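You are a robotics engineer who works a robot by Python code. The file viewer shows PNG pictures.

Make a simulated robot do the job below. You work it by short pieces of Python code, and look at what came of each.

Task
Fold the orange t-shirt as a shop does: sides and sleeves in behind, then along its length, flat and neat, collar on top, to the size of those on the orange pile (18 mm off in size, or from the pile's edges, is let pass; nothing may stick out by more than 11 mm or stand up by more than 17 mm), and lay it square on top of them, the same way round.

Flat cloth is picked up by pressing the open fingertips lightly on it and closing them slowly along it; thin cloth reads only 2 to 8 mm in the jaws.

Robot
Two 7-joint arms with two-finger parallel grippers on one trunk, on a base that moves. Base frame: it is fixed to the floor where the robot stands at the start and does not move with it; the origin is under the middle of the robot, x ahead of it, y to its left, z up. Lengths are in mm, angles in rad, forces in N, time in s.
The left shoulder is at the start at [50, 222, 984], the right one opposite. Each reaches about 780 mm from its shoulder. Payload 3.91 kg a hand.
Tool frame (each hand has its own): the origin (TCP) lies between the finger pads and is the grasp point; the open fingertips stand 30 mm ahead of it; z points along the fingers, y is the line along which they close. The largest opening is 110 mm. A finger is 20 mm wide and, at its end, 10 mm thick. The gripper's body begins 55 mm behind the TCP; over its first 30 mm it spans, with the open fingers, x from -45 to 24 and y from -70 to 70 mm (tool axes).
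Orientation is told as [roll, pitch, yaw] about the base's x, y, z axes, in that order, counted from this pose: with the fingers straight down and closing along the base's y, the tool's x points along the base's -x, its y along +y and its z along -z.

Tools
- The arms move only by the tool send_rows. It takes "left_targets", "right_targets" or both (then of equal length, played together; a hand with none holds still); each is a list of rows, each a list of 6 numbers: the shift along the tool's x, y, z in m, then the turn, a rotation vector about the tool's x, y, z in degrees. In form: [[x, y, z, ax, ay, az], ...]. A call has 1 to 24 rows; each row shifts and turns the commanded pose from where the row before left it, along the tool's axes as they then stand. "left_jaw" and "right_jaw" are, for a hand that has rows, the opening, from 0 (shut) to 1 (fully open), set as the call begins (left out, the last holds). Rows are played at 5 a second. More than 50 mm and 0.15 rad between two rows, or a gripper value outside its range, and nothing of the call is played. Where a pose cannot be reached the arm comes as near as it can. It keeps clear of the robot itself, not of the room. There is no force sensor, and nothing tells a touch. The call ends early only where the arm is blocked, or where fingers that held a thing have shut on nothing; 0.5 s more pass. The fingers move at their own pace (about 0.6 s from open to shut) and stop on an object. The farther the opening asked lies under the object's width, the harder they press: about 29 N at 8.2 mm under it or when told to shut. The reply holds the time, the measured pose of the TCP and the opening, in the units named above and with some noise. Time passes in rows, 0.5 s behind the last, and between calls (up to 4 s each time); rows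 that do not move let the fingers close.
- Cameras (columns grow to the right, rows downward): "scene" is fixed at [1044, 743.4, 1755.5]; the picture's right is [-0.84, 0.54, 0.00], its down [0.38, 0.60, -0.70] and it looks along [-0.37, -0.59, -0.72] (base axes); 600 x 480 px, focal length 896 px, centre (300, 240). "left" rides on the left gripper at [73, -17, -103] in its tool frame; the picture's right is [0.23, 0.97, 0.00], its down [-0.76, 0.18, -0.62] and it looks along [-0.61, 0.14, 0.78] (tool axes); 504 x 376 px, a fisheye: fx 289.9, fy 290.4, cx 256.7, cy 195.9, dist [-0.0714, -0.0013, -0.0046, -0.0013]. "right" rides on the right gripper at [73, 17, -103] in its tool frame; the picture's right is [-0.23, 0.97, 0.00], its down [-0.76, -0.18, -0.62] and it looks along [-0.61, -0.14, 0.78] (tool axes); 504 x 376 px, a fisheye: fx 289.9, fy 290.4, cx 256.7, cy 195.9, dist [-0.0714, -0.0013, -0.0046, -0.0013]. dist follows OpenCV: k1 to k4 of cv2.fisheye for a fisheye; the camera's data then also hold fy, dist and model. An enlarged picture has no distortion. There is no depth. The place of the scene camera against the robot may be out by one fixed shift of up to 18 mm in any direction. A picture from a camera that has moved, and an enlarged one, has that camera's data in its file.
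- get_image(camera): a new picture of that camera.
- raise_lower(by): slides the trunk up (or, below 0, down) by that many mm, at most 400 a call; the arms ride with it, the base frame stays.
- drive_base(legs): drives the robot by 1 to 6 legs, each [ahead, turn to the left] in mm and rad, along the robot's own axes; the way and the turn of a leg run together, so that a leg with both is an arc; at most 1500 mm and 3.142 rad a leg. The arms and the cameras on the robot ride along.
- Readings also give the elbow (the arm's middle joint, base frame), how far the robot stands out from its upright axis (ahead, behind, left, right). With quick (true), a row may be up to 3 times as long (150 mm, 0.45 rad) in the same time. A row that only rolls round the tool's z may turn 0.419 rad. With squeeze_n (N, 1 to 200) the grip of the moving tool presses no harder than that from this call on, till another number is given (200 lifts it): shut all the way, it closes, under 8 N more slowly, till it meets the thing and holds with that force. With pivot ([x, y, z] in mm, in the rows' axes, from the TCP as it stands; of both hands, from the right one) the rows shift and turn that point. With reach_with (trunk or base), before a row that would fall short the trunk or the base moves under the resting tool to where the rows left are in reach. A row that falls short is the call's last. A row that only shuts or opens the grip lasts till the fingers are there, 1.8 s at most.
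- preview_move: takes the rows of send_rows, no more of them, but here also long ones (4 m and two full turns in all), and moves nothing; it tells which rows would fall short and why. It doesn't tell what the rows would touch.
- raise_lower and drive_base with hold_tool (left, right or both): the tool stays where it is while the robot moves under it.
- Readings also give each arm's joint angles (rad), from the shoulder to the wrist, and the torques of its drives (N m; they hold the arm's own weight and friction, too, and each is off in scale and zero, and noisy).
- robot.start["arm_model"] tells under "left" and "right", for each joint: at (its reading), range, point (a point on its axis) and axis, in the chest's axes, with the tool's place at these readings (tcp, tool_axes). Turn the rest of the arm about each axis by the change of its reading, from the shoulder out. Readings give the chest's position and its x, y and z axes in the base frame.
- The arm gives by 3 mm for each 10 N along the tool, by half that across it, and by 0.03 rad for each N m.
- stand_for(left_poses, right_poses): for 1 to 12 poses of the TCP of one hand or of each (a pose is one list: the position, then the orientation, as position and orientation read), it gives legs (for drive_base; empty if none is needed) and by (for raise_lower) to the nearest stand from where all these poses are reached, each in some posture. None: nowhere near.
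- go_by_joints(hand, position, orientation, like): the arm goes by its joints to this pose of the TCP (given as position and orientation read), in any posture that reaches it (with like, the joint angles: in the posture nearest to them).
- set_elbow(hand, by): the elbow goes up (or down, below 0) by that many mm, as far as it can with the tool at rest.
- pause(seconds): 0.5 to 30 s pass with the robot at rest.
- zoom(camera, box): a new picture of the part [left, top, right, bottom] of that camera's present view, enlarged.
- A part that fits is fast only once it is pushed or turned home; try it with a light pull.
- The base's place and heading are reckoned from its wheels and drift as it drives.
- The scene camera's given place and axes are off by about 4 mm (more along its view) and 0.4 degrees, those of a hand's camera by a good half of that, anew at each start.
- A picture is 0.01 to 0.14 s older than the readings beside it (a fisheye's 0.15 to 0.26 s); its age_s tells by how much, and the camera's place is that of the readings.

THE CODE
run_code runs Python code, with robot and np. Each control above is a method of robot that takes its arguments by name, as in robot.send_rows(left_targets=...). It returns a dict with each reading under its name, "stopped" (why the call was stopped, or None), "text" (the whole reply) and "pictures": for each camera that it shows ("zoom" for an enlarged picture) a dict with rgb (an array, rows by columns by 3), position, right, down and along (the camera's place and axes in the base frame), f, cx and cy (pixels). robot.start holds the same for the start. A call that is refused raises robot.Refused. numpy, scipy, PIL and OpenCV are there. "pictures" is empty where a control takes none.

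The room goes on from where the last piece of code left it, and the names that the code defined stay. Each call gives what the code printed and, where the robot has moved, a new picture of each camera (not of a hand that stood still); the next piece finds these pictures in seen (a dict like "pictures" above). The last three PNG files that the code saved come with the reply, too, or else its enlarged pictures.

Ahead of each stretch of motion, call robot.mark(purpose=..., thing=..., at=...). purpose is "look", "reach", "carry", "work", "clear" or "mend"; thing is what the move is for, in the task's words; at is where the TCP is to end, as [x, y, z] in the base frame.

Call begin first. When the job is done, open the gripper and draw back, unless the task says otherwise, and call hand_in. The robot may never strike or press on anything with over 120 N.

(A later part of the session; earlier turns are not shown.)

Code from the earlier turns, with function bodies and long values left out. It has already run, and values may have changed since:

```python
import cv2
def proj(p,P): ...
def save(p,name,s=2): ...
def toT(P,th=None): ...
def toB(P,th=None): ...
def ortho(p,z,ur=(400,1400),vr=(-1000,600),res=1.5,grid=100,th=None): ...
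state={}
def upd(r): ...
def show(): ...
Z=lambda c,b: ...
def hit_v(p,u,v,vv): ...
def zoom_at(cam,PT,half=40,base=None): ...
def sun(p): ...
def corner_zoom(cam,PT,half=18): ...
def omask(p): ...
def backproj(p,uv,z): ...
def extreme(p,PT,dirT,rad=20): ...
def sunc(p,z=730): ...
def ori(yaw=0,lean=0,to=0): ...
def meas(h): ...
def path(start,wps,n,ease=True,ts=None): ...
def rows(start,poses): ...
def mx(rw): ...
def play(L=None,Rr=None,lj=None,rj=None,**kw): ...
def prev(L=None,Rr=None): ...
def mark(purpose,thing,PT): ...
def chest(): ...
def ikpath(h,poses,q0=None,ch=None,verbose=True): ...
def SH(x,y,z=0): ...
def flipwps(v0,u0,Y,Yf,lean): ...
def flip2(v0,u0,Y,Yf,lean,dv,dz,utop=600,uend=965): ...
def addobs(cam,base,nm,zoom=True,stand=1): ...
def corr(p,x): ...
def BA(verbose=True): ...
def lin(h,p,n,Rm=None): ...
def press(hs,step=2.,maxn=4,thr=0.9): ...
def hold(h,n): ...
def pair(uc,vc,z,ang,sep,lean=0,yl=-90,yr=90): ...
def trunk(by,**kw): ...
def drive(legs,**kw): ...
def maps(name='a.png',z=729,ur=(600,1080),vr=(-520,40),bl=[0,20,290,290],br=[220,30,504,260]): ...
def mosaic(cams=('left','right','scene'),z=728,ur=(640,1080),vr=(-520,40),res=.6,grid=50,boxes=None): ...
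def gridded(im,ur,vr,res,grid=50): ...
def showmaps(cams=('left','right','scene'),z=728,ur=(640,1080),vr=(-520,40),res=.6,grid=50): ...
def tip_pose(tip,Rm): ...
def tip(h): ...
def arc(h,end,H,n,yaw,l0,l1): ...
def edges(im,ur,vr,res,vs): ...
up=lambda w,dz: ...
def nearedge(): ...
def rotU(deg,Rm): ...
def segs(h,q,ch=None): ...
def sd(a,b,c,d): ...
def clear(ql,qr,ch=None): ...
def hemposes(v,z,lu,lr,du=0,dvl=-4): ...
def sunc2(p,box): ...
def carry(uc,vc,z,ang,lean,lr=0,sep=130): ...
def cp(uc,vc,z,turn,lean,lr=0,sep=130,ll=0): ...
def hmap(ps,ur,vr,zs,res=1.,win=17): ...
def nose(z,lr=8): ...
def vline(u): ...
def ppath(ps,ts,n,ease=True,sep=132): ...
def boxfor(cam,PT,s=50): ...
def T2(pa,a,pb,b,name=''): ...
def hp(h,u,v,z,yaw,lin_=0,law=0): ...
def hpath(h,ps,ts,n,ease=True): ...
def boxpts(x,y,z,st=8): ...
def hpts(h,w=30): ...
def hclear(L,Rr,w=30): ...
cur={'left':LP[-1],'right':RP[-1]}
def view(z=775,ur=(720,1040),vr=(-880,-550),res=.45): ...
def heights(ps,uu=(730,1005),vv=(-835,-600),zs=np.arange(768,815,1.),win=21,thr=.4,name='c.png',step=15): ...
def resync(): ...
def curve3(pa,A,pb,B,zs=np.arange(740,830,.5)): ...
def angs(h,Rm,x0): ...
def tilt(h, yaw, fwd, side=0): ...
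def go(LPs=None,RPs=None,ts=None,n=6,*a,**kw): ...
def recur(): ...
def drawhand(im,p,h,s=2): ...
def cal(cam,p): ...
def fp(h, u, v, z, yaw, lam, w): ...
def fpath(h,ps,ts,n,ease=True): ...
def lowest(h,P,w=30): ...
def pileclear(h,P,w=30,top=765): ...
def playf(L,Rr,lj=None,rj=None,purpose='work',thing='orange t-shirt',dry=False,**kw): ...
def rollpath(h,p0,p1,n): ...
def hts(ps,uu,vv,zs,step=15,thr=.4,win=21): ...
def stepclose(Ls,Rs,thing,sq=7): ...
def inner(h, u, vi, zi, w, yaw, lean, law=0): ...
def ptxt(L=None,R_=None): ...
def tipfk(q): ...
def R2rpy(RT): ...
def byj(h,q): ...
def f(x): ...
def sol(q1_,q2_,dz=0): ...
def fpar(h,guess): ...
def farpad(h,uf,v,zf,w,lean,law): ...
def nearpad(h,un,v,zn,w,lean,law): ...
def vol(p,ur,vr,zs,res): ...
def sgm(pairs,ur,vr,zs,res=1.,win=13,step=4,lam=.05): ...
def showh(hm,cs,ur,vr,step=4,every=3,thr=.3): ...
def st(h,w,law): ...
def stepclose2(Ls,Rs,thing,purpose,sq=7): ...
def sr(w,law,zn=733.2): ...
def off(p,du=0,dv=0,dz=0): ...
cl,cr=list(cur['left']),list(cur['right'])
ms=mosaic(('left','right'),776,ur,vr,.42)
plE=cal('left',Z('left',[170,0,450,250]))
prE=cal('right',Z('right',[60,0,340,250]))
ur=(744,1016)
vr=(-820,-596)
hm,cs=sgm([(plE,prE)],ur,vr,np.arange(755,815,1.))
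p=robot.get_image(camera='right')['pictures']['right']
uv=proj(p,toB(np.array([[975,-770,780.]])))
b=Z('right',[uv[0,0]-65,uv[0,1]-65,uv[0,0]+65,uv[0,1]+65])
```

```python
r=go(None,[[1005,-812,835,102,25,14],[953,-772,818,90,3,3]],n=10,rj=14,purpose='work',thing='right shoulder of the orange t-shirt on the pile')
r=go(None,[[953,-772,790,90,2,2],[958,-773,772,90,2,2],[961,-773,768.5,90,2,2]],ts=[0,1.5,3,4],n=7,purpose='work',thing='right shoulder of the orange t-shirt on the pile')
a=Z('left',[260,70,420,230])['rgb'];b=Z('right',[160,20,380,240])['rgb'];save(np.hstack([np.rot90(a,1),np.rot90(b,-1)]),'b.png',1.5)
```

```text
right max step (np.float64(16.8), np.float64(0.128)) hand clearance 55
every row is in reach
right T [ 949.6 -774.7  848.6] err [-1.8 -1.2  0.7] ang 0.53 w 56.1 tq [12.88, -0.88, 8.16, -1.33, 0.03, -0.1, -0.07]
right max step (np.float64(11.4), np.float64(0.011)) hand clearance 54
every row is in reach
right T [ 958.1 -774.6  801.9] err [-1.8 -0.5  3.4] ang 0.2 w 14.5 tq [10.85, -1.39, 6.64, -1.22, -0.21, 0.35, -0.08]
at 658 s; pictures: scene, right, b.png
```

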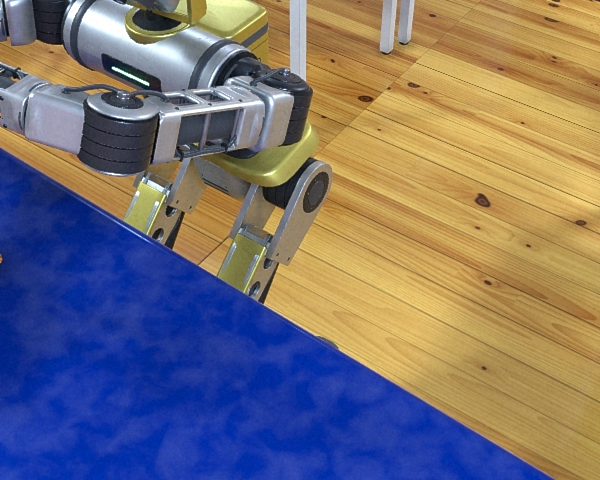

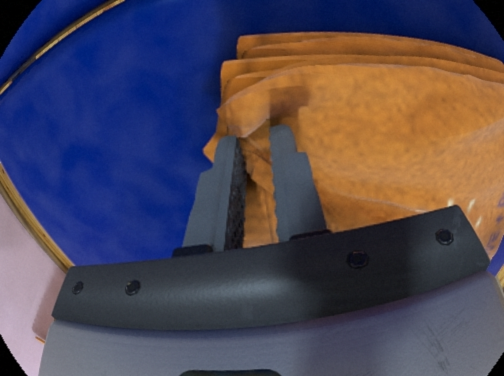

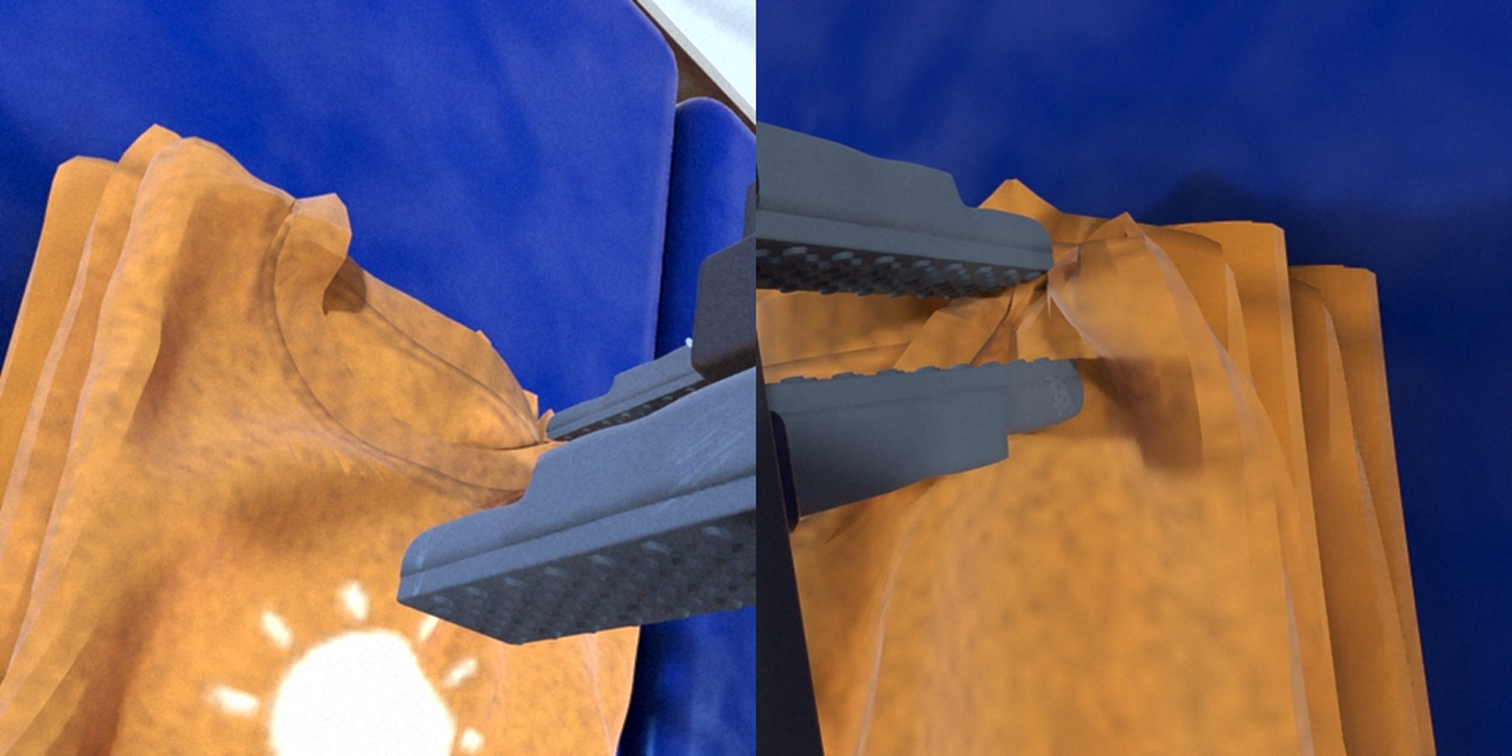

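```python
th='hump of the orange t-shirt on the pile'
r=go([[815,-640,895,-90,7,8],[830,-625,897,-90,9,8],[850,-615,900,-90,10,8],[850,-615,900,-90,10,8]],[[960,-773,806,90,2,2],[912,-768,818,90,2,1],[866,-762,808,90,2,0],[865,-762,775,90,2,0]],ts=[0,1.2,2.2,3.2,5],n=13,rj=34,purpose='work',thing=th)
r=go(None,[[865,-762,806,90,2,0],[850,-746,812,90,3,0],[836,-730,805,90,3,0],[836,-730,775,90,3,0]],ts=[0,1.2,2,2.8,4.4],n=11,purpose='work',thing=th)
r=go([[850,-615,900,-90,10,8],[865,-625,905,-90,8,9],[885,-640,910,-90,5,10]],[[836,-730,812,90,3,0],[858,-755,870,90,3,4],[885,-775,910,90,3,10]],n=10,lj=90,rj=90,purpose='clear',thing=th)
def survey():
    global plF,prF
    ur=(720,1030);vr=(-850,-570)
    ms=mosaic(('left','right'),778,ur,vr,.42);save(np.hstack([gridded(m,ur,vr,.42,25) for m in ms]),'c.png',1)
    ps=[]
    for h in('left','right'):
        p=robot.get_image(camera=h)['pictures'][h];uv=proj(p,toB(np.array([[u,v,780.] for u in(745,1010) for v in(-600,-820)])));lo=np.maximum(uv.min(0)-5,0);hi=np.minimum(uv.max(0)+5,[504,376])
        ps.append(cal(h,Z(h,[lo[0],lo[1],hi[0],hi[1]])))
    plF,prF=ps;ur=(744,1016);vr=(-820,-596)
    hm,cs=sgm([(plF,prF)],ur,vr,np.arange(764,815,1.));showh(hm,cs,ur,vr,thr=.3);return hm,cs
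hm,cs=survey()
```

```text
left max step (np.float64(14.7), np.float64(0.017)) right max step (np.float64(30.1), np.float64(0.011)) hand clearance 59
every row is in reach
left T [ 845.  -609.6  929.9] err [-0.9  0.2  0.6] ang 0.38 w 40.3 tq [13.09, 2.18, 5.64, -0.75, 0.02, 0.26, 0.08]
right T [ 863.5 -763.4  807.7] err [-1.5 -0.4  2.7] ang 0.33 w 33.7 tq [9.25, -0.46, 6.78, -0.65, 0.03, -0.11, 0.0]
right max step (np.float64(17.7), np.float64(0.014)) hand clearance 45
every row is in reach
right T [ 834.5 -731.8  806.8] err [-1.5 -0.2  1.8] ang 0.35 w 33.7 tq [9.2, -0.87, 6.96, -0.54, 0.0, -0.05, 0.02]
left max step (np.float64(9.8), np.float64(0.02)) right max step (np.float64(29.1), np.float64(0.036)) hand clearance 44
every row is in reach
left T [ 879.7 -636.8  940.3] err [-0.1  0.6  0.9] ang 0.27 w 89.8 tq [13.09, 2.84, 5.15, -0.97, -0.13, 0.2, 0.04]
right T [ 878.3 -776.8  940.3] err [-1.5 -0.2  0.8] ang 0.27 w 89.8 tq [10.58, -2.47, 7.88, -1.61, -0.26, 0.08, -0.02]
    -600 -612 -624 -636 -648 -660 -672 -684 -696 -708 -720 -732 -744 -756 -768 -780 -792 -804 -816
1012    .    .    .    .    .    .    .    .    .    .    .    .    .    .    .    .    .    .    .
1000    .    .    .    .    .    .    .    .    .    .    .    .    .    .    .    .    .    .    .
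988    .    .    .  765  764    .  768    .    .    .    .    .    .    .    .    .    .    .    .
976    .    .  773  781  774  774  775  780  779  773  770  771  771  769  764  764    .    .    .
964    .  770  770  793  789  786  783  782  783  784  787  787  786  786  785  784  789    .    .
952    .  768    .  790  785  783  781  782  783  786  787  787  787  786  785  785  786  786  775
940    .  766  773  787  781  780  780  782  784  787  787  788  787  786  785  784  783  787    .
928    .  766  773  788  780  780  781  782  786  790  790  789  787  788  789  787  785  784    .
916    .  768  774  787  781    .  787  786  788  790  792  790  789  790  792  790  784  782  775
904    .    .  775  788  784  787  785  784  787  791  793  791  790  791  792    .  786  779    .
892    .    .  774  792  790  786  782  782    .  792  791  788  790  791  792  791  789  783    .
880    .    .  775  792  790  781  779  784  788  791  789  789  791  793  794  792  789  781    .
868    .    .  778  792  790  779  779  782  788  790  788  790  792  794  795  794  789  771    .
856    .  771  780  790  781  780  779  781  781  790  788  790  793  794  795  792  788  777    .
844    .    .  774  789  780  779  779  781  775  788  788  789  792  793  793  792  786  780    .
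832    .  764  784  788  780  779  780    .    .  789  788  789  792  792  792  787  786  780    .
820    .    .  787  788  781    .    .    .    .    .    .    .    .    .    .  786  785  780    .
808    .  775    .    .    .    .    .    .    .    .    .    .    .    .    .    .    .    .    .
796    .    .    .    .    .    .    .    .    .  786  783    .    .    .    .    .    .    .    .
784    .    .    .    .    .    .    .    .  774    .    .    .    .    .    .    .    .    .    .
772    .    .    .    .    .    .    .    .  789  787  787  788    .    .    .    .    .    .    .
760    .    .    .    .    .    .  770  770  770  764  771  764  764  767    .    .    .    .    .
748    .    .    .    .    .    .    .    .    .    .    .    .    .    .    .    .    .    .    .
at 666 s; pictures: scene, right, left, c.png
```

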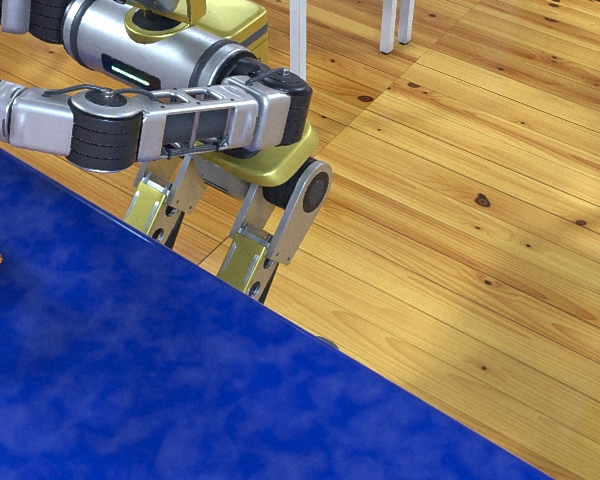

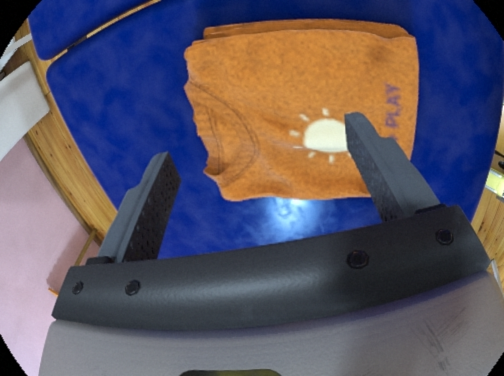

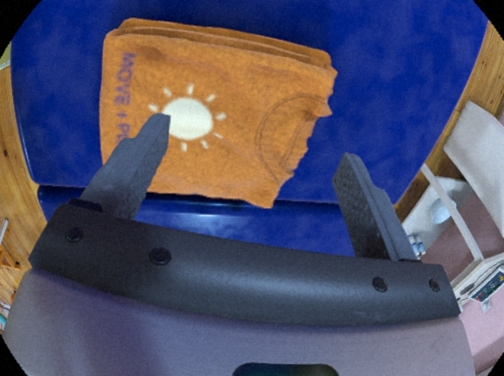

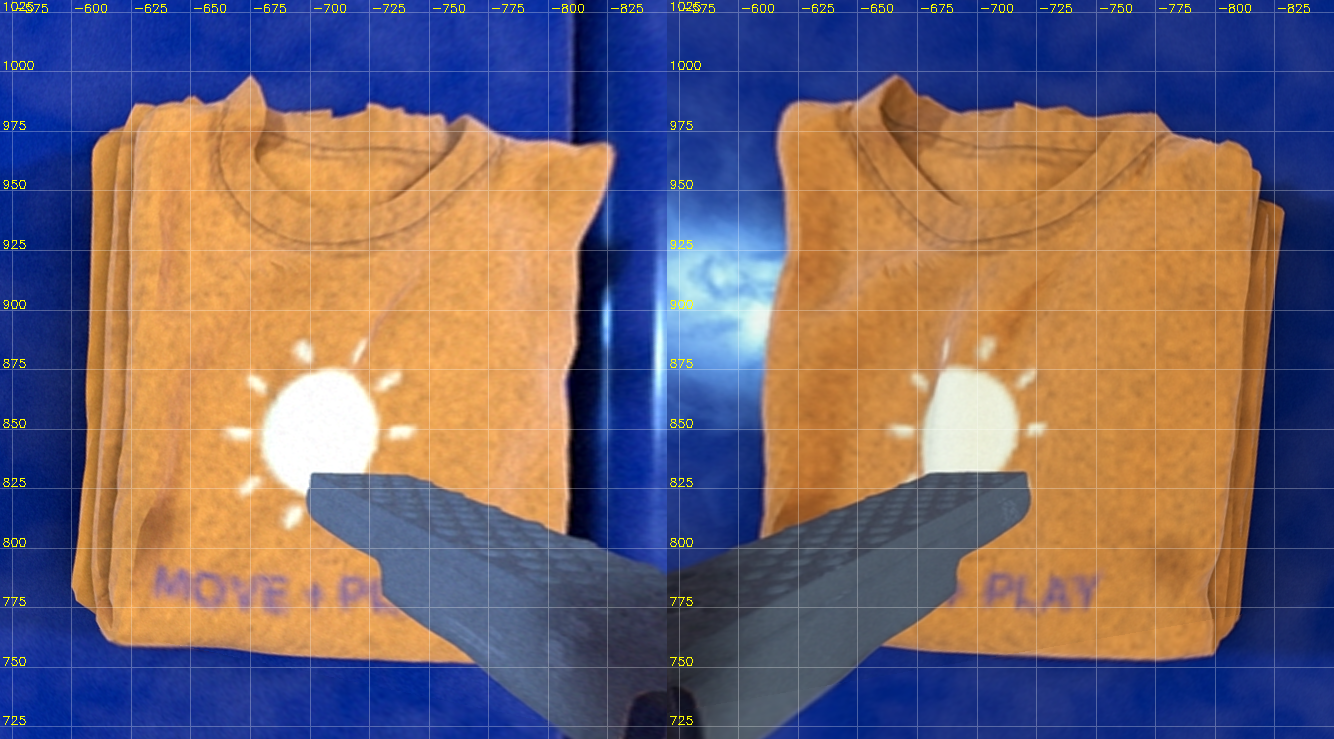

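```python
th='top of the orange t-shirt on the pile'
def pat(l,rr,zl,zr,first=False):
    Lp=[];Rp=[]
    if not first:
        Lp.append(off(cur['left'],0,0,808-cur['left'][2]));Rp.append(off(cur['right'],0,0,808-cur['right'][2]))
    Lp+=[[l[0],l[1],806,-90,5,l[2]],[l[0],l[1],zl,-90,5,l[2]]];Rp+=[[rr[0],rr[1],806,90,4,rr[2]],[rr[0],rr[1],zr,90,4,rr[2]]]
    return go(Lp,Rp,ts=[0,2.2,3.4] if first else [0,1.2,2.6,4],n=10,lj=24,rj=26,squeeze_n=12,purpose='work',thing=th)
r=pat((945,-634,3),(905,-742,0),772,774.5,True)
r=pat((878,-638,0),(868,-776,0),772,774)
r=pat((808,-630,0),(795,-752,0),772.5,774)
r=go([[808,-630,815,-90,5,0],[835,-634,880,-90,5,5],[850,-638,915,-90,5,8]],[[795,-752,815,90,4,0],[830,-765,880,90,3,5],[850,-775,915,90,3,8]],ts=[0,1.3,2.6,3.6],n=10,lj=100,rj=100,purpose='clear',thing=th)
hm,cs=survey()
```

```text
left max step (np.float64(24.4), np.float64(0.028)) right max step (np.float64(22.1), np.float64(0.04)) hand clearance 30
every row is in reach
left T [ 943.  -631.5  804. ] err [-0.4 -0.1  2.2] ang 0.31 w 44.6 tq [14.18, 1.5, 2.59, -0.41, -0.16, 0.23, 0.05]
right T [ 903.  -744.6  806.3] err [-2.  -0.5  1.9] ang 0.27 w 42.6 tq [11.23, -0.21, 7.3, -1.3, -0.25, 0.12, -0.1]
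left max step (np.float64(33.4), np.float64(0.027)) right max step (np.float64(25.6), np.float64(0.0)) hand clearance 30
every row is in reach
left T [ 877.7 -635.1  804.5] err [-0.3  0.3  2.6] ang 0.29 w 23.8 tq [13.2, 1.3, 4.54, -0.13, -0.01, -0.04, 0.08]
right T [ 866.5 -778.6  806.5] err [-1.5 -0.5  2.6] ang 0.19 w 24.8 tq [9.32, -0.19, 6.9, -0.53, -0.03, 0.04, -0.05]
left max step (np.float64(35.9), np.float64(0.0)) right max step (np.float64(39.2), np.float64(0.0)) hand clearance 44
every row is in reach
left T [ 807.8 -627.3  803.9] err [-0.2  0.1  1.5] ang 0.29 w 23.8 tq [12.56, 0.35, 5.39, -0.68, 0.12, -0.06, -0.06]
right T [ 793.6 -754.4  805.5] err [-1.4 -0.3  1.6] ang 0.14 w 24.8 tq [7.91, -0.68, 6.85, -0.56, 0.0, -0.04, -0.01]
left max step (np.float64(28.3), np.float64(0.041)) right max step (np.float64(30.7), np.float64(0.042)) hand clearance 44
every row is in reach
left T [ 845.8 -635.4  945.6] err [ 0. -0.  1.] ang 0.27 w 99.7 tq [13.14, 2.14, 5.66, -1.39, -0.14, 0.16, 0.09]
right T [ 843.8 -777.3  945.4] err [-2.1 -0.8  0.7] ang 0.12 w 100.3 tq [9.14, -2.4, 7.49, -1.55, -0.2, 0.19, 0.02]
    -600 -612 -624 -636 -648 -660 -672 -684 -696 -708 -720 -732 -744 -756 -768 -780 -792 -804 -816
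1012    .    .    .    .    .    .    .    .    .    .    .    .    .    .    .    .    .    .    .
1000    .    .    .    .    .    .    .    .    .    .    .    .    .    .    .    .    .    .    .
988    .    .    .    .  766    .    .    .    .    .    .    .    .    .    .    .    .    .    .
976    .    .    .    .  771  778  778    .    .  765  779  779  772  767  764    .    .    .    .
964    .    .  772  774  774  798  797  771  791  791  794  788  782  784  785  786  787  767    .
952    .    .  781  787  792  799  795  793    .  796  800  796  779  783  786  787  788  778  780
940    .    .    .  783  791    .  790  789  787  787  800  778  782  783  774  806  784  790  775
928    .    .    .  783  782  783  783  787  794  795    .  784  783  771  774    .  781  787  769
916    .  767  780  785  782  783  786  789  795  801  801  788  789  775  799  782  778  785  779
904    .    .  782  786  783  782  782  784  788    .  798  797  799  799  799  782  773  776  774
892    .    .  780  789  785  782  780  782  787  795  799  798  792  794  794  793  792  781    .
880    .    .  790  790  786  782  780  783  788  795  795  791  792  797  797  793  790    .    .
868    .    .    .  789  783  781  781  783  786  794  791  791  796  798  798  796  790  772    .
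856    .    .  788  787  782  780  782  783  786  791  791  793  796  797  796  794  790    .    .
844    .    .    .  785  782  780  781  783  789  793  793  793  793  795  793  794  785  783  767
832    .    .  786  785  781  780  781  784  790  793  792  791  792  794  790  787  784  776  766
820    .    .  785  784  781  780  781  786  790  792  790  790  791  792  789  787  788    .    .
808    .  764  786  784  781  781  783  786  787  787  787  788  789  789  787  787  789    .    .
796    .  765  786    .  783    .  785  787  787  786  786  788  788  787  786  787  790    .    .
784    .  766  785  785  786  789  789  790  787    .    .    .    .  787  786  787  791  767    .
772    .    .  781  784    .    .    .    .    .    .    .    .    .    .  786  788  790    .    .
760    .    .    .    .    .    .    .    .    .    .    .    .    .    .    .    .    .  768    .
748    .    .    .    .    .    .    .    .    .    .    .    .    .    .    .    .    .    .    .
at 676 s; pictures: scene, right, left, c.png
```

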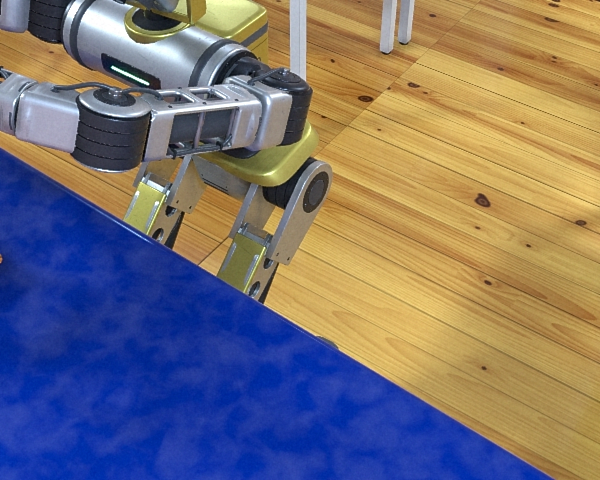

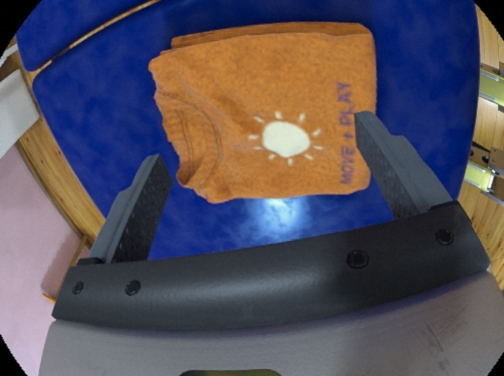

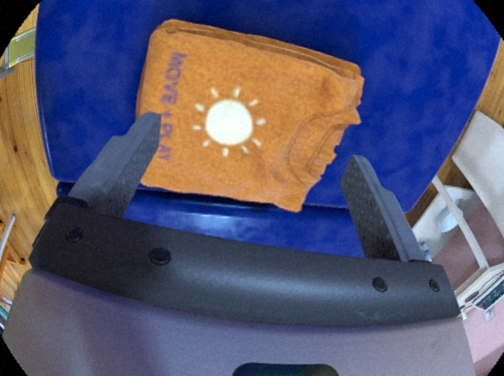

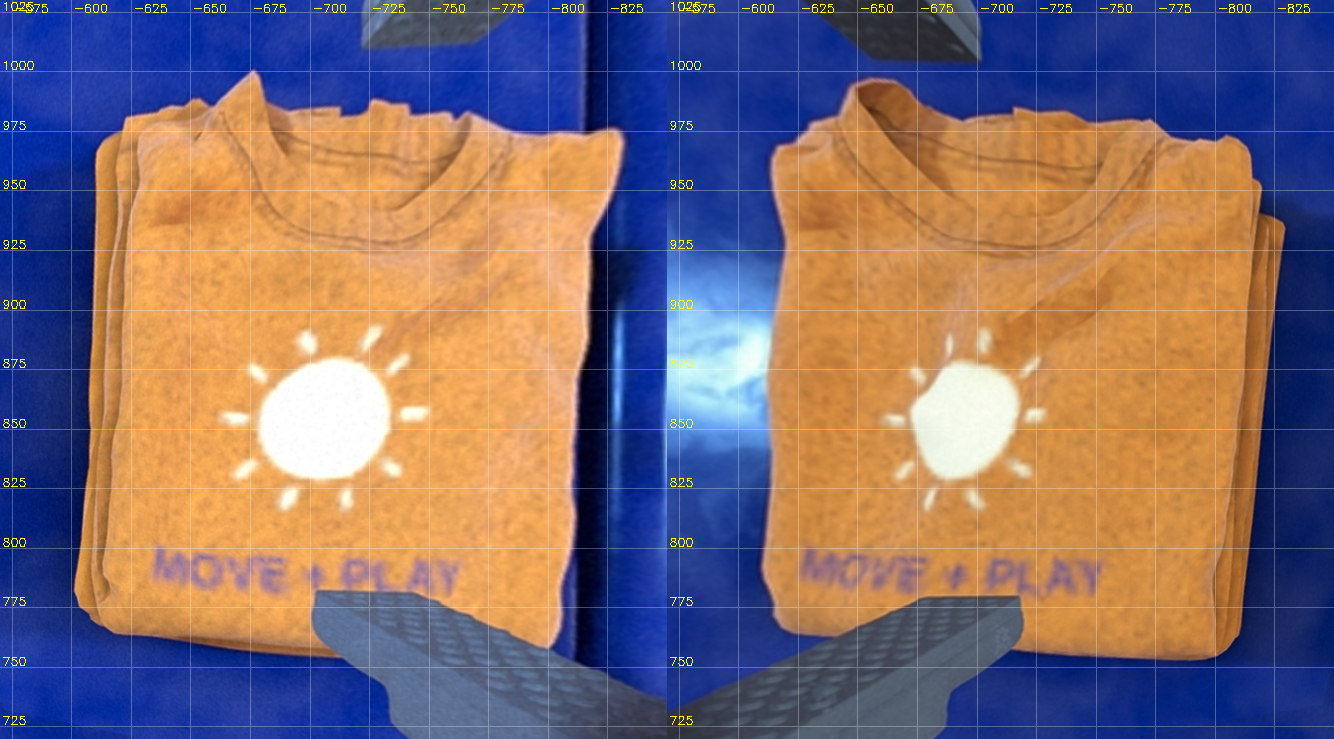

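```python
th='ridges of the orange t-shirt on the pile'
r=go([[915,-640,860,-90,8,5],[947,-640,816,-90,8,3]],[[890,-752,860,90,6,4],[911,-737,816,90,8,0]],n=8,lj=20,rj=20,squeeze_n=200,purpose='mend',thing=th)
assert state['left_width']<23 and state['right_width']<23
r=go([[947,-640,773,-90,8,2]],[[911,-737,776,90,8,0]],n=5,purpose='mend',thing=th)
r=go([[947,-640,773,-90,8,2]],[[911,-737,776,90,8,0]],n=2,lj=46,rj=46,purpose='mend',thing=th)
r=go([[947,-640,815,-90,8,3],[895,-638,880,-90,6,6],[850,-638,915,-90,5,8]],[[911,-737,815,90,8,0],[878,-760,880,90,5,5],[850,-775,915,90,3,8]],ts=[0,1.3,2.6,3.6],n=10,purpose='clear',thing=th)
hm,cs=survey()
```

```text
left max step (np.float64(25.5), np.float64(0.023)) right max step (np.float64(21.3), np.float64(0.028)) hand clearance 32
every row is in reach
left T [ 945.5 -635.6  846.5] err [0.1 0.2 0.8] ang 0.43 w 20.1 tq [15.62, 0.55, 3.95, -0.43, 0.12, -0.03, -0.01]
right T [ 910.  -741.9  845.9] err [-1.  -0.7  0.2] ang 0.28 w 19.5 tq [12.2, -0.83, 8.2, -0.78, 0.01, 0.13, -0.02]
left max step (np.float64(11.4), np.float64(0.005)) right max step (np.float64(10.6), np.float64(0.0)) hand clearance 32
every row is in reach
left T [ 945.5 -635.8  804.9] err [-0.5  0.   2.2] ang 0.37 w 20.5 tq [14.2, 1.1, 3.27, 0.07, 0.0, 0.07, 0.11]
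right T [ 909.4 -742.2  806.9] err [-1.6 -1.   1.2] ang 0.28 w 19.5 tq [11.28, -0.37, 7.62, -0.74, 0.15, -0.04, -0.02]
left max step (np.float64(0.0), np.float64(0.0)) right max step (np.float64(0.0), np.float64(0.0)) hand clearance 32
every row is in reach
left T [ 945.5 -635.6  804.2] err [-0.4  0.2  1.5] ang 0.37 w 45.9 tq [14.14, 0.27, 2.9, -0.05, 0.15, -0.13, -0.01]
right T [ 909.6 -742.2  806.9] err [-1.4 -1.   1.2] ang 0.28 w 45.2 tq [10.85, -0.32, 7.45, -0.56, 0.31, -0.27, -0.05]
left max step (np.float64(35.8), np.float64(0.028)) right max step (np.float64(32.5), np.float64(0.048)) hand clearance 32
every row is in reach
left T [ 845.9 -635.5  946.2] err [ 0.1 -0.1  1.6] ang 0.16 w 46.2 tq [12.6, 2.31, 5.39, -2.15, 0.06, -0.02, -0.04]
right T [ 844.  -777.9  945.2] err [-1.8 -1.3  0.5] ang 0.18 w 45.5 tq [9.96, -2.55, 8.2, -1.82, -0.05, 0.0, -0.05]
    -600 -612 -624 -636 -648 -660 -672 -684 -696 -708 -720 -732 -744 -756 -768 -780 -792 -804 -816
1012    .    .    .    .    .    .    .    .    .    .    .    .    .    .    .    .    .    .    .
1000    .    .    .    .    .    .    .    .    .    .    .    .    .    .    .    .    .    .    .
988    .    .    .    .    .    .    .    .    .    .    .    .    .    .    .    .    .    .    .
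976    .    .    .    .    .    .    .    .    .  777  778    .    .    .    .    .    .    .    .
964    .    .    .    .    .    .    .    .    .  784    .    .    .    .    .    .    .  778    .
952    .    .  778  771    .    .    .    .    .  770  772    .    .    .    .  789  788  793  777
940    .  764  776  782  783  784    .    .    .  770    .  781  780  783  785  788  787  788  769
928    .    .  768  780  781  782  783  783  784  787  785  782  781  784  790  791  788  785    .
916    .    .    .  779  780  784  786  786  790  790  787  785  785  788  792  790  788  782    .
904    .    .    .  788  788  787  784  784  787  791  790  788  787  790  791  789  787  783    .
892    .    .  783  791  788  784  781  781  786  791  789  787  787  789  791  793  791  782  769
880    .  777  784  792  785  780  779  784  787  791  789  787  787  789  792  795  791  781    .
868    .    .    .  792  782  779  779  782  787  792  791  791  791  800  799  797  791  775  764
856    .    .  788  789  781  779  781  781  784  794  794  797  798  798  799  797  777  777    .
844    .    .  788  786  781  779  780  781    .  795  796  796  795  795  794  786  783  780    .
832    .    .    .  785    .    .    .    .    .    .    .    .    .    .    .    .    .    .    .
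820    .    .    .    .    .    .    .    .    .    .    .    .    .    .    .    .    .    .    .
808    .    .    .    .    .    .    .    .  784  786  786    .    .    .    .    .    .    .    .
796    .    .    .    .    .    .    .    .  784  784  785  786  764    .    .    .    .    .    .
784    .    .    .    .    .  789  789  787  787  785    .  786  785  785  784    .    .    .    .
772    .    .    .  783  776  775  784  790  788  787  787  787  786  785  784  787    .    .    .
760    .    .  764    .  764  765  767  765    .    .  769  768  786  785  785  786  778    .    .
748    .    .    .    .    .    .    .    .    .    .    .    .    .    .    .    .    .    .    .
at 683 s; pictures: scene, right, left, c.png
```

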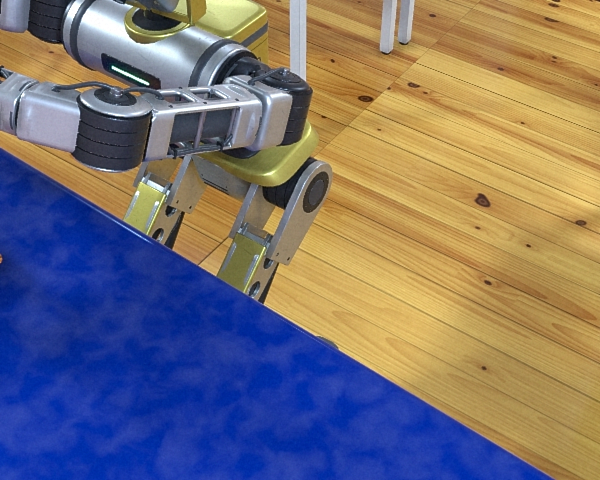

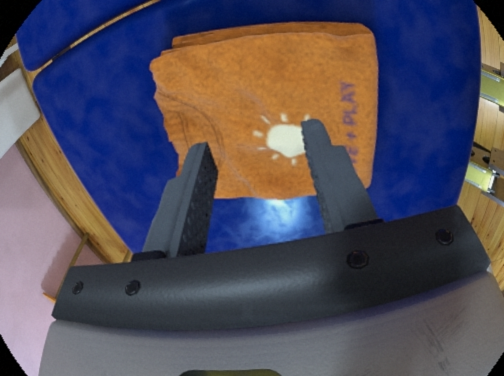

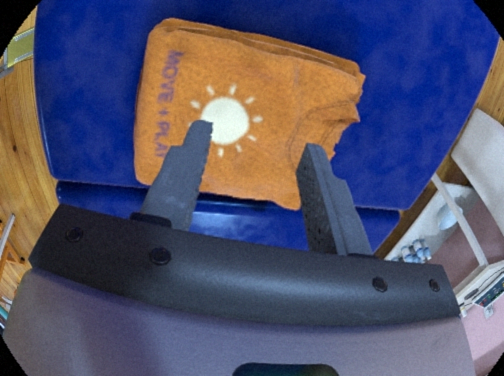

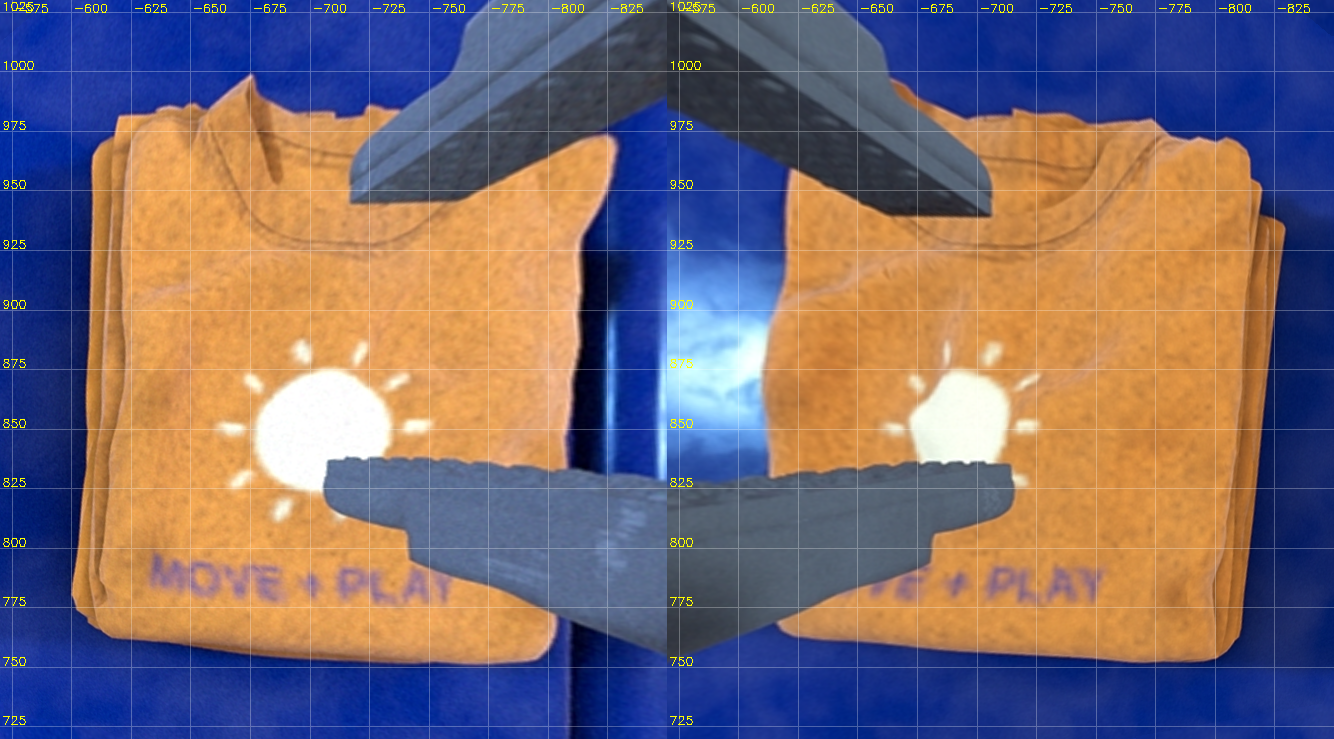

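```python
th='top of the orange t-shirt on the pile'
r=go([[925,-646,860,-90,8,6],[962,-655,816,-90,10,6]],[[915,-768,860,90,5,4],[950,-764,816,90,5,2]],n=8,lj=0,rj=0,squeeze_n=200,purpose='work',thing=th)
assert state['left_width']<3 and state['right_width']<3
r=go([[962,-655,778,-90,10,6],[963,-655,773,-90,10,6],[964,-655,773,-90,10,6],[964,-655,812,-90,10,6]],[[950,-764,780,90,5,2],[953,-764,773.5,90,5,2],[963,-765,773.5,90,5,2],[963,-765,812,90,5,2]],ts=[0,1.5,2.2,3.6,5.2],n=13,purpose='work',thing=th,ease=False)
r=go([[918,-642,816,-90,6,2],[882,-633,808,-90,4,0]],[[910,-764,818,90,3,1],[860,-762,810,90,3,0]],n=5,lj=16,rj=20,purpose='work',thing=th)
assert abs(state['right_width']-20)<4
r=go([[882,-633,772.5,-90,4,0],[882,-632,772.5,-90,4,0],[882,-632,812,-90,4,0]],[[860,-762,774,90,3,0],[860,-762,774,90,3,0],[860,-762,812,90,3,0]],ts=[0,2,3,5],n=10,purpose='work',thing=th,ease=False)
r=go([[862,-636,880,-90,5,5],[850,-638,915,-90,5,8]],[[853,-770,880,90,3,5],[850,-775,915,90,3,8]],ts=[0,1.3,2.3],n=7,lj=104,rj=104,purpose='clear',thing=th)
hm,cs=survey()
```

```text
left max step (np.float64(27.8), np.float64(0.019)) right max step (np.float64(25.6), np.float64(0.023)) hand clearance 42
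every row is in reach
left T [ 959.1 -649.3  846.4] err [0.2 0.5 1. ] ang 0.19 w 0.0 tq [15.15, 0.77, 2.29, -0.34, 0.05, 0.24, -0.02]
right T [ 947.6 -767.6  846.1] err [-1.4 -1.   0.2] ang 0.16 w 0.0 tq [12.52, -1.34, 8.31, -0.94, 0.15, -0.03, -0.07]
left max step (np.float64(14.5), np.float64(0.0)) right max step (np.float64(14.3), np.float64(0.0)) hand clearance 42
every row is in reach
left T [ 961.  -649.   842.5] err [0.  0.8 1.1] ang 0.19 w 0.0 tq [15.98, 0.65, 2.97, -0.17, 0.21, 0.13, 0.02]
right T [ 960.  -768.9  843. ] err [-2.  -1.2  1.1] ang 0.12 w 0.0 tq [13.63, -1.26, 7.73, -1.28, 0.18, -0.09, -0.09]
left max step (np.float64(21.4), np.float64(0.046)) right max step (np.float64(27.1), np.float64(0.019)) hand clearance 44
every row is in reach
left T [ 881.4 -630.3  839. ] err [-0.6  0.6  1.1] ang 0.31 w 15.8 tq [13.76, 1.36, 5.53, -0.9, 0.11, 0.03, 0.07]
right T [ 858.3 -764.   840.6] err [-1.7 -0.4  0.6] ang 0.28 w 20.1 tq [10.03, -1.69, 8.32, -1.24, 0.14, -0.16, -0.07]
left max step (np.float64(15.4), np.float64(0.0)) right max step (np.float64(14.8), np.float64(0.0)) hand clearance 47
every row is in reach
left T [ 881.2 -629.6  843.2] err [-0.8  0.3  1.3] ang 0.32 w 15.8 tq [14.46, 0.49, 5.49, -0.7, 0.17, 0.04, 0.05]
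right T [ 857.9 -764.3  843.3] err [-2.1 -0.7  1.3] ang 0.27 w 20.1 tq [10.52, -1.62, 8.51, -1.25, -0.04, -0.03, -0.04]
left max step (np.float64(22.0), np.float64(0.028)) right max step (np.float64(21.2), np.float64(0.027)) hand clearance 49
every row is in reach
left T [ 845.5 -635.2  946.1] err [-0.4  0.1  1.5] ang 0.33 w 104.3 tq [13.23, 2.48, 5.4, -1.51, -0.07, 0.15, 0.03]
right T [ 843.8 -777.   945.8] err [-2.  -0.5  1.1] ang 0.17 w 103.6 tq [9.45, -3.31, 7.64, -1.43, -0.17, 0.12, -0.05]
    -600 -612 -624 -636 -648 -660 -672 -684 -696 -708 -720 -732 -744 -756 -768 -780 -792 -804 -816
1012    .    .    .    .    .    .    .    .    .    .    .    .    .    .    .    .    .    .    .
1000    .    .    .    .    .    .    .    .    .    .    .    .    .    .    .    .    .    .    .
988    .    .    .  767  767  767  767    .    .    .  769    .    .    .    .    .    .    .    .
976    .    .    .  770  765  787  768  764  767  783  778  779  781  781  784    .    .    .    .
964    .    .  771  784  785  782  782    .  789  795  800  788  781  782  782  784  783  785    .
952    .    .    .  785  783  784  787  789  788  783  781  780  781  781  782  782  785  788    .
940    .  769  773  785  784  784  785  785  785  787  779  779  781  782  788  785  784    .    .
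928    .    .  768  786  783  782  783  786  792    .  780  780  782  786  781  791  785    .    .
916    .    .  770  786  784    .  786  787  788  790  781  788  788  789  792    .    .  784  778
904    .    .  778  784  783  784  784  784  786  791  791  789  789  791  794  791  786  785    .
892    .    .  786  785  783  782  781  782  787  792  790  788  789  793  794  792  790  781    .
880    .  779  778  785  781  781  780  782  787  792  789  789  790  793  794  792  790    .    .
868    .    .  785  785  781  780  780  782  786  793  790  789  793  794  795  794  790  782  770
856    .    .  786  784  781  779  781  782  784  794  790  792  795  795  794  793  791  781  770
844    .    .  788  786  782  779  781  782    .  795  791  792  794  794  793  790  784  781    .
832    .  765  788  786  781  779  781  784  790  793  792  791  793  794  791  786  785  782    .
820    .    .  787  784  781  780  781  786  790  791  790  790  792  792  788  786  787    .    .
808    .  764  786  783  781  781  783  786  787  787  788  789  789  788  786  786  788  783    .
796    .  765  786  784  782  783  785  787  786  785  786  788  787  787  785  786  789  783    .
784    .  766  786  785  786  790  790  790  787  786    .  787  787  786  785  786  789    .    .
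772    .    .  784  784  787    .  791    .    .    .    .    .    .  786  786  787  788    .    .
760    .    .  765    .    .    .    .    .    .    .    .    .    .    .    .  787    .  767    .
748    .    .    .    .    .    .    .    .    .    .    .    .    .    .    .    .    .    .    .
at 693 s; pictures: scene, right, left, c.png
```

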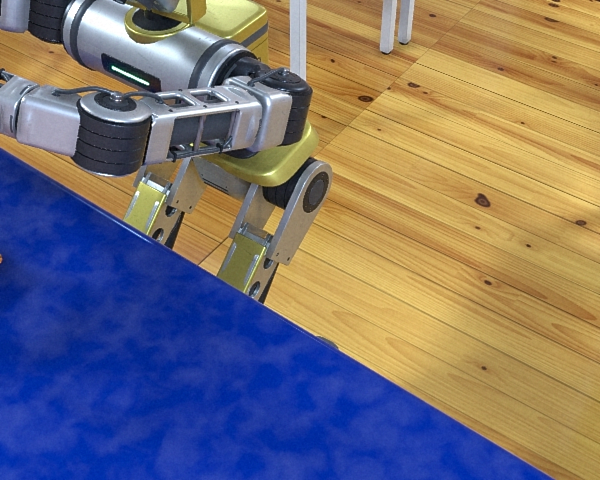

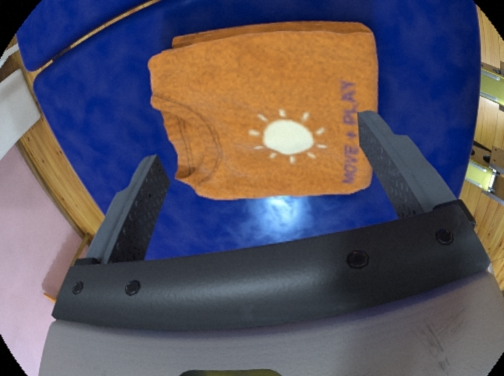

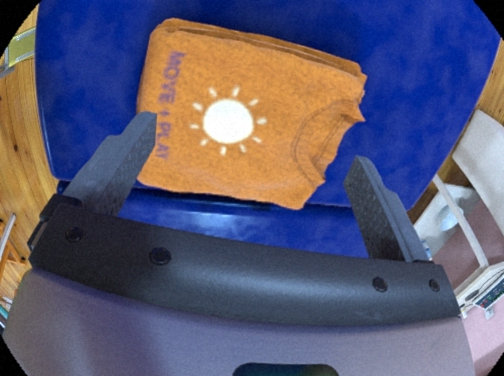

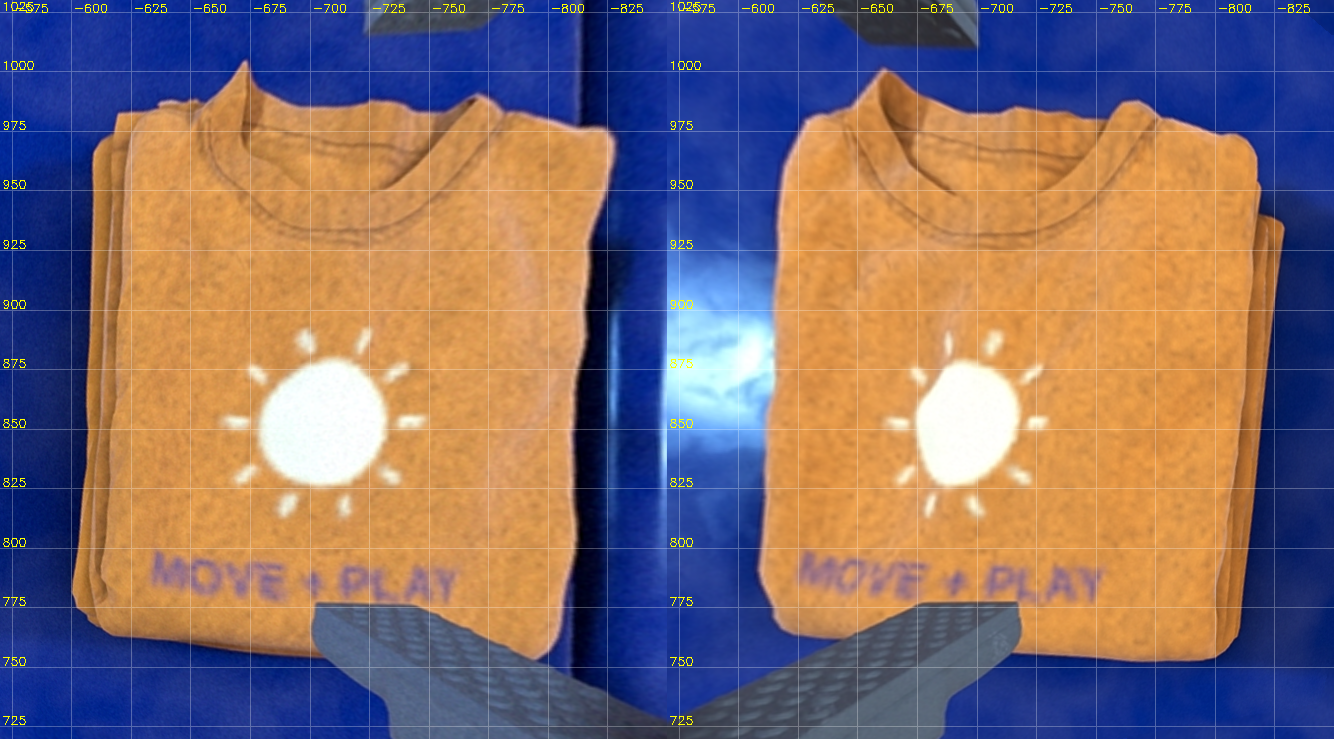

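```python
ps=[]
for h in('left','right'):
    p=robot.get_image(camera=h)['pictures'][h];uv=proj(p,toB(np.array([[u,v,783.] for u in(920,1010) for v in(-610,-820)])));lo=np.maximum(uv.min(0)-3,0);hi=np.minimum(uv.max(0)+3,[504,376])
    ps.append(cal(h,Z(h,[lo[0],lo[1],hi[0],hi[1]])))
ur=(915,1010);vr=(-825,-600)
save(np.vstack([gridded(ortho(p,783,ur,vr,.18,0),ur,vr,.18,20) for p in ps]),'c.png',1)
ur=(932,1000);vr=(-800,-640)
hm,cs=sgm([tuple(ps)],ur,vr,np.arange(770,806,1.),res=.5,win=21,step=8,lam=.08);showh(hm,cs,ur,vr,step=4,every=2,thr=.2)
print([np.round(toT(p['position'])) for p in ps])
```

```text
-644 -652 -660 -668 -676 -684 -692 -700 -708 -716 -724 -732 -740 -748 -756 -764 -772 -780 -788 -796
996    .    .    .  770    .    .    .    .    .    .    .    .    .    .    .    .    .    .    .    .
988  770    .  770  773  777  777    .    .    .  770  770    .    .    .    .    .  772    .    .    .
980  770  785  787  789  778  780  781    .  777  778  779  771  771  773  781  783  772  770    .  771
972  786  784  787  783  779  788  788  771  771  785  788  789  782  780  781  784  784  782  782  785
964  783  782  783  782  780  792  791  795  796  799  795  796  782  781  782  783  783  784  784  784
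956  784  783  783  789  792  786  793  794  795  804  803  799  781  781  782  782  782  782  784  784
948    .  783  785  786  786  786  786  770  770  802  779  781  782  781  782  783  791  791  786  785
940  786  783  784  785  786  785  784  778  778  778  777  778  780  781  783  786  785  785  785  785
[array([ 815., -555., 1037.]), array([ 815., -851., 1036.])]
at 693 s; pictures: c.png
```

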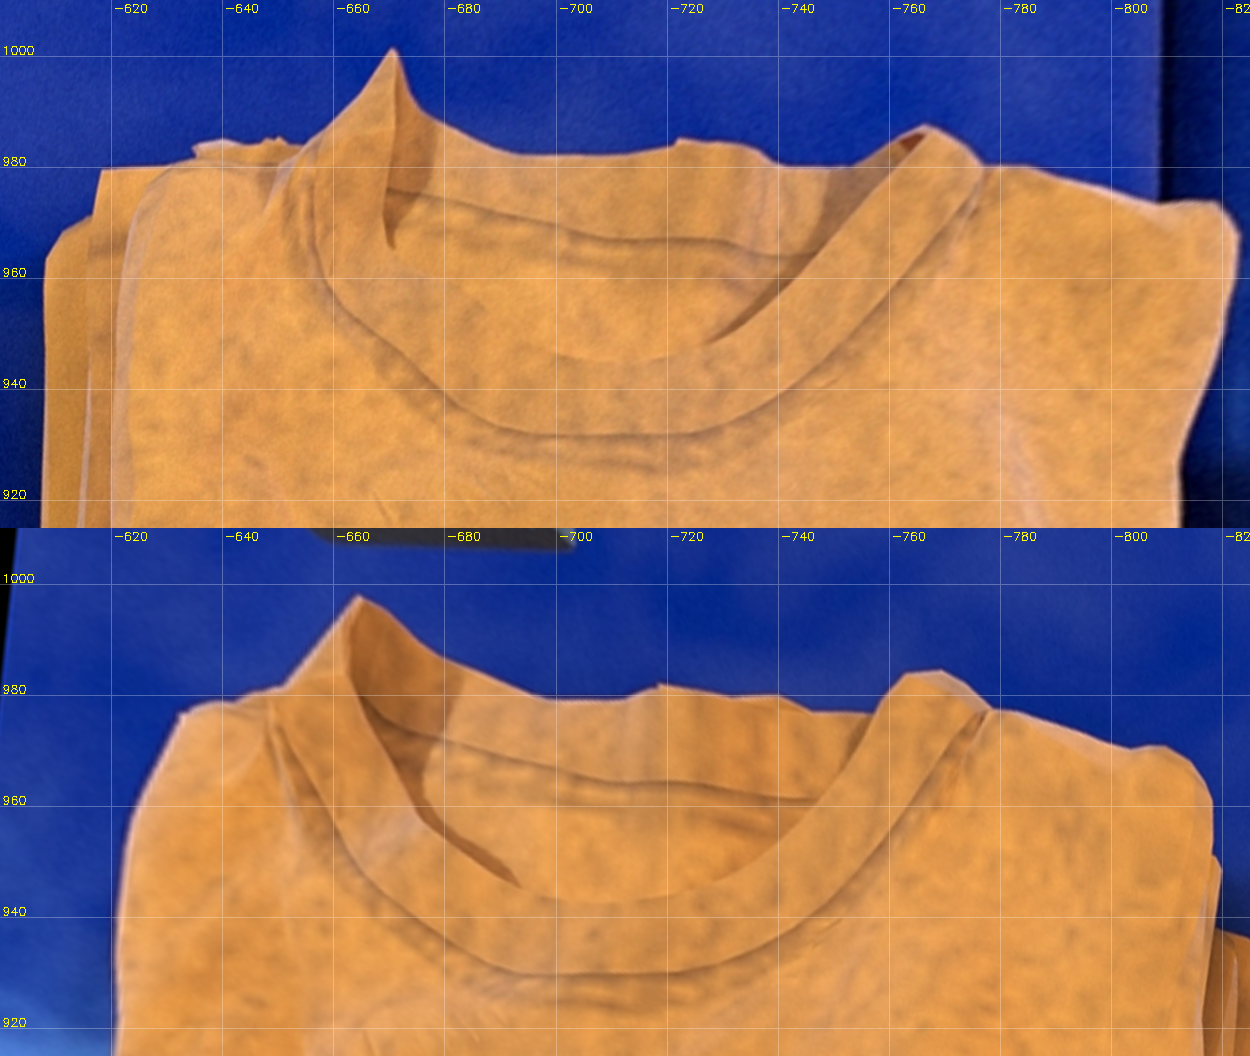

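```python
def zoomfor(h,us,vs,z):
    p=robot.get_image(camera=h)['pictures'][h];uv=proj(p,toB(np.array([[u,v,z] for u in us for v in vs])));lo=np.maximum(uv.min(0)-3,0);hi=np.minimum(uv.max(0)+3,[504,376])
    return cal(h,Z(h,[lo[0],lo[1],hi[0],hi[1]]))
def shift(ps,z,ur,vr,res=.5):
    g=[]
    for p in ps:
        im=np.log(ortho(p,z,ur,vr,res,0).astype(np.float32).mean(2)+10);g.append(cv2.GaussianBlur(im,(0,0),2)-cv2.GaussianBlur(im,(0,0),10))
    m=20;r_=cv2.matchTemplate(g[1],g[0][m:-m,m:-m],cv2.TM_CCOEFF_NORMED);i,j=np.unravel_index(r_.argmax(),r_.shape);return (i-m)*res,(j-m)*res,round(float(r_.max()),2)
for ur,vr in[((630,700),(-700,-620)),((630,700),(-620,-540)),((1040,1110),(-680,-600))]:
    ps=[zoomfor(h,ur,vr,724.5) for h in('left','right')];print(ur,vr,shift(ps,724.5,ur,vr))
ps=[zoomfor(h,(800,920),(-800,-700),793) for h in('left','right')]
for ur,vr in[((830,890),(-785,-735)),((870,920),(-790,-740))]: print('hump',ur,vr,shift(ps,793,ur,vr))
ur=(730,1020);vr=(-840,-585)
ms=mosaic(('left','right'),775,ur,vr,.34);save(np.hstack([gridded(m,ur,vr,.34,25) for m in ms]),'c.png',1)
```

```text
(630, 700) (-700, -620) (np.float64(1.0), np.float64(4.0), 0.74)
(630, 700) (-620, -540) (np.float64(4.0), np.float64(10.0), 0.07)
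(1040, 1110) (-680, -600) (np.float64(2.5), np.float64(-10.0), 0.14)
hump (830, 890) (-785, -735) (np.float64(1.0), np.float64(-2.0), 0.8)
hump (870, 920) (-790, -740) (np.float64(1.5), np.float64(-0.5), 0.62)
at 693 s; pictures: c.png
```

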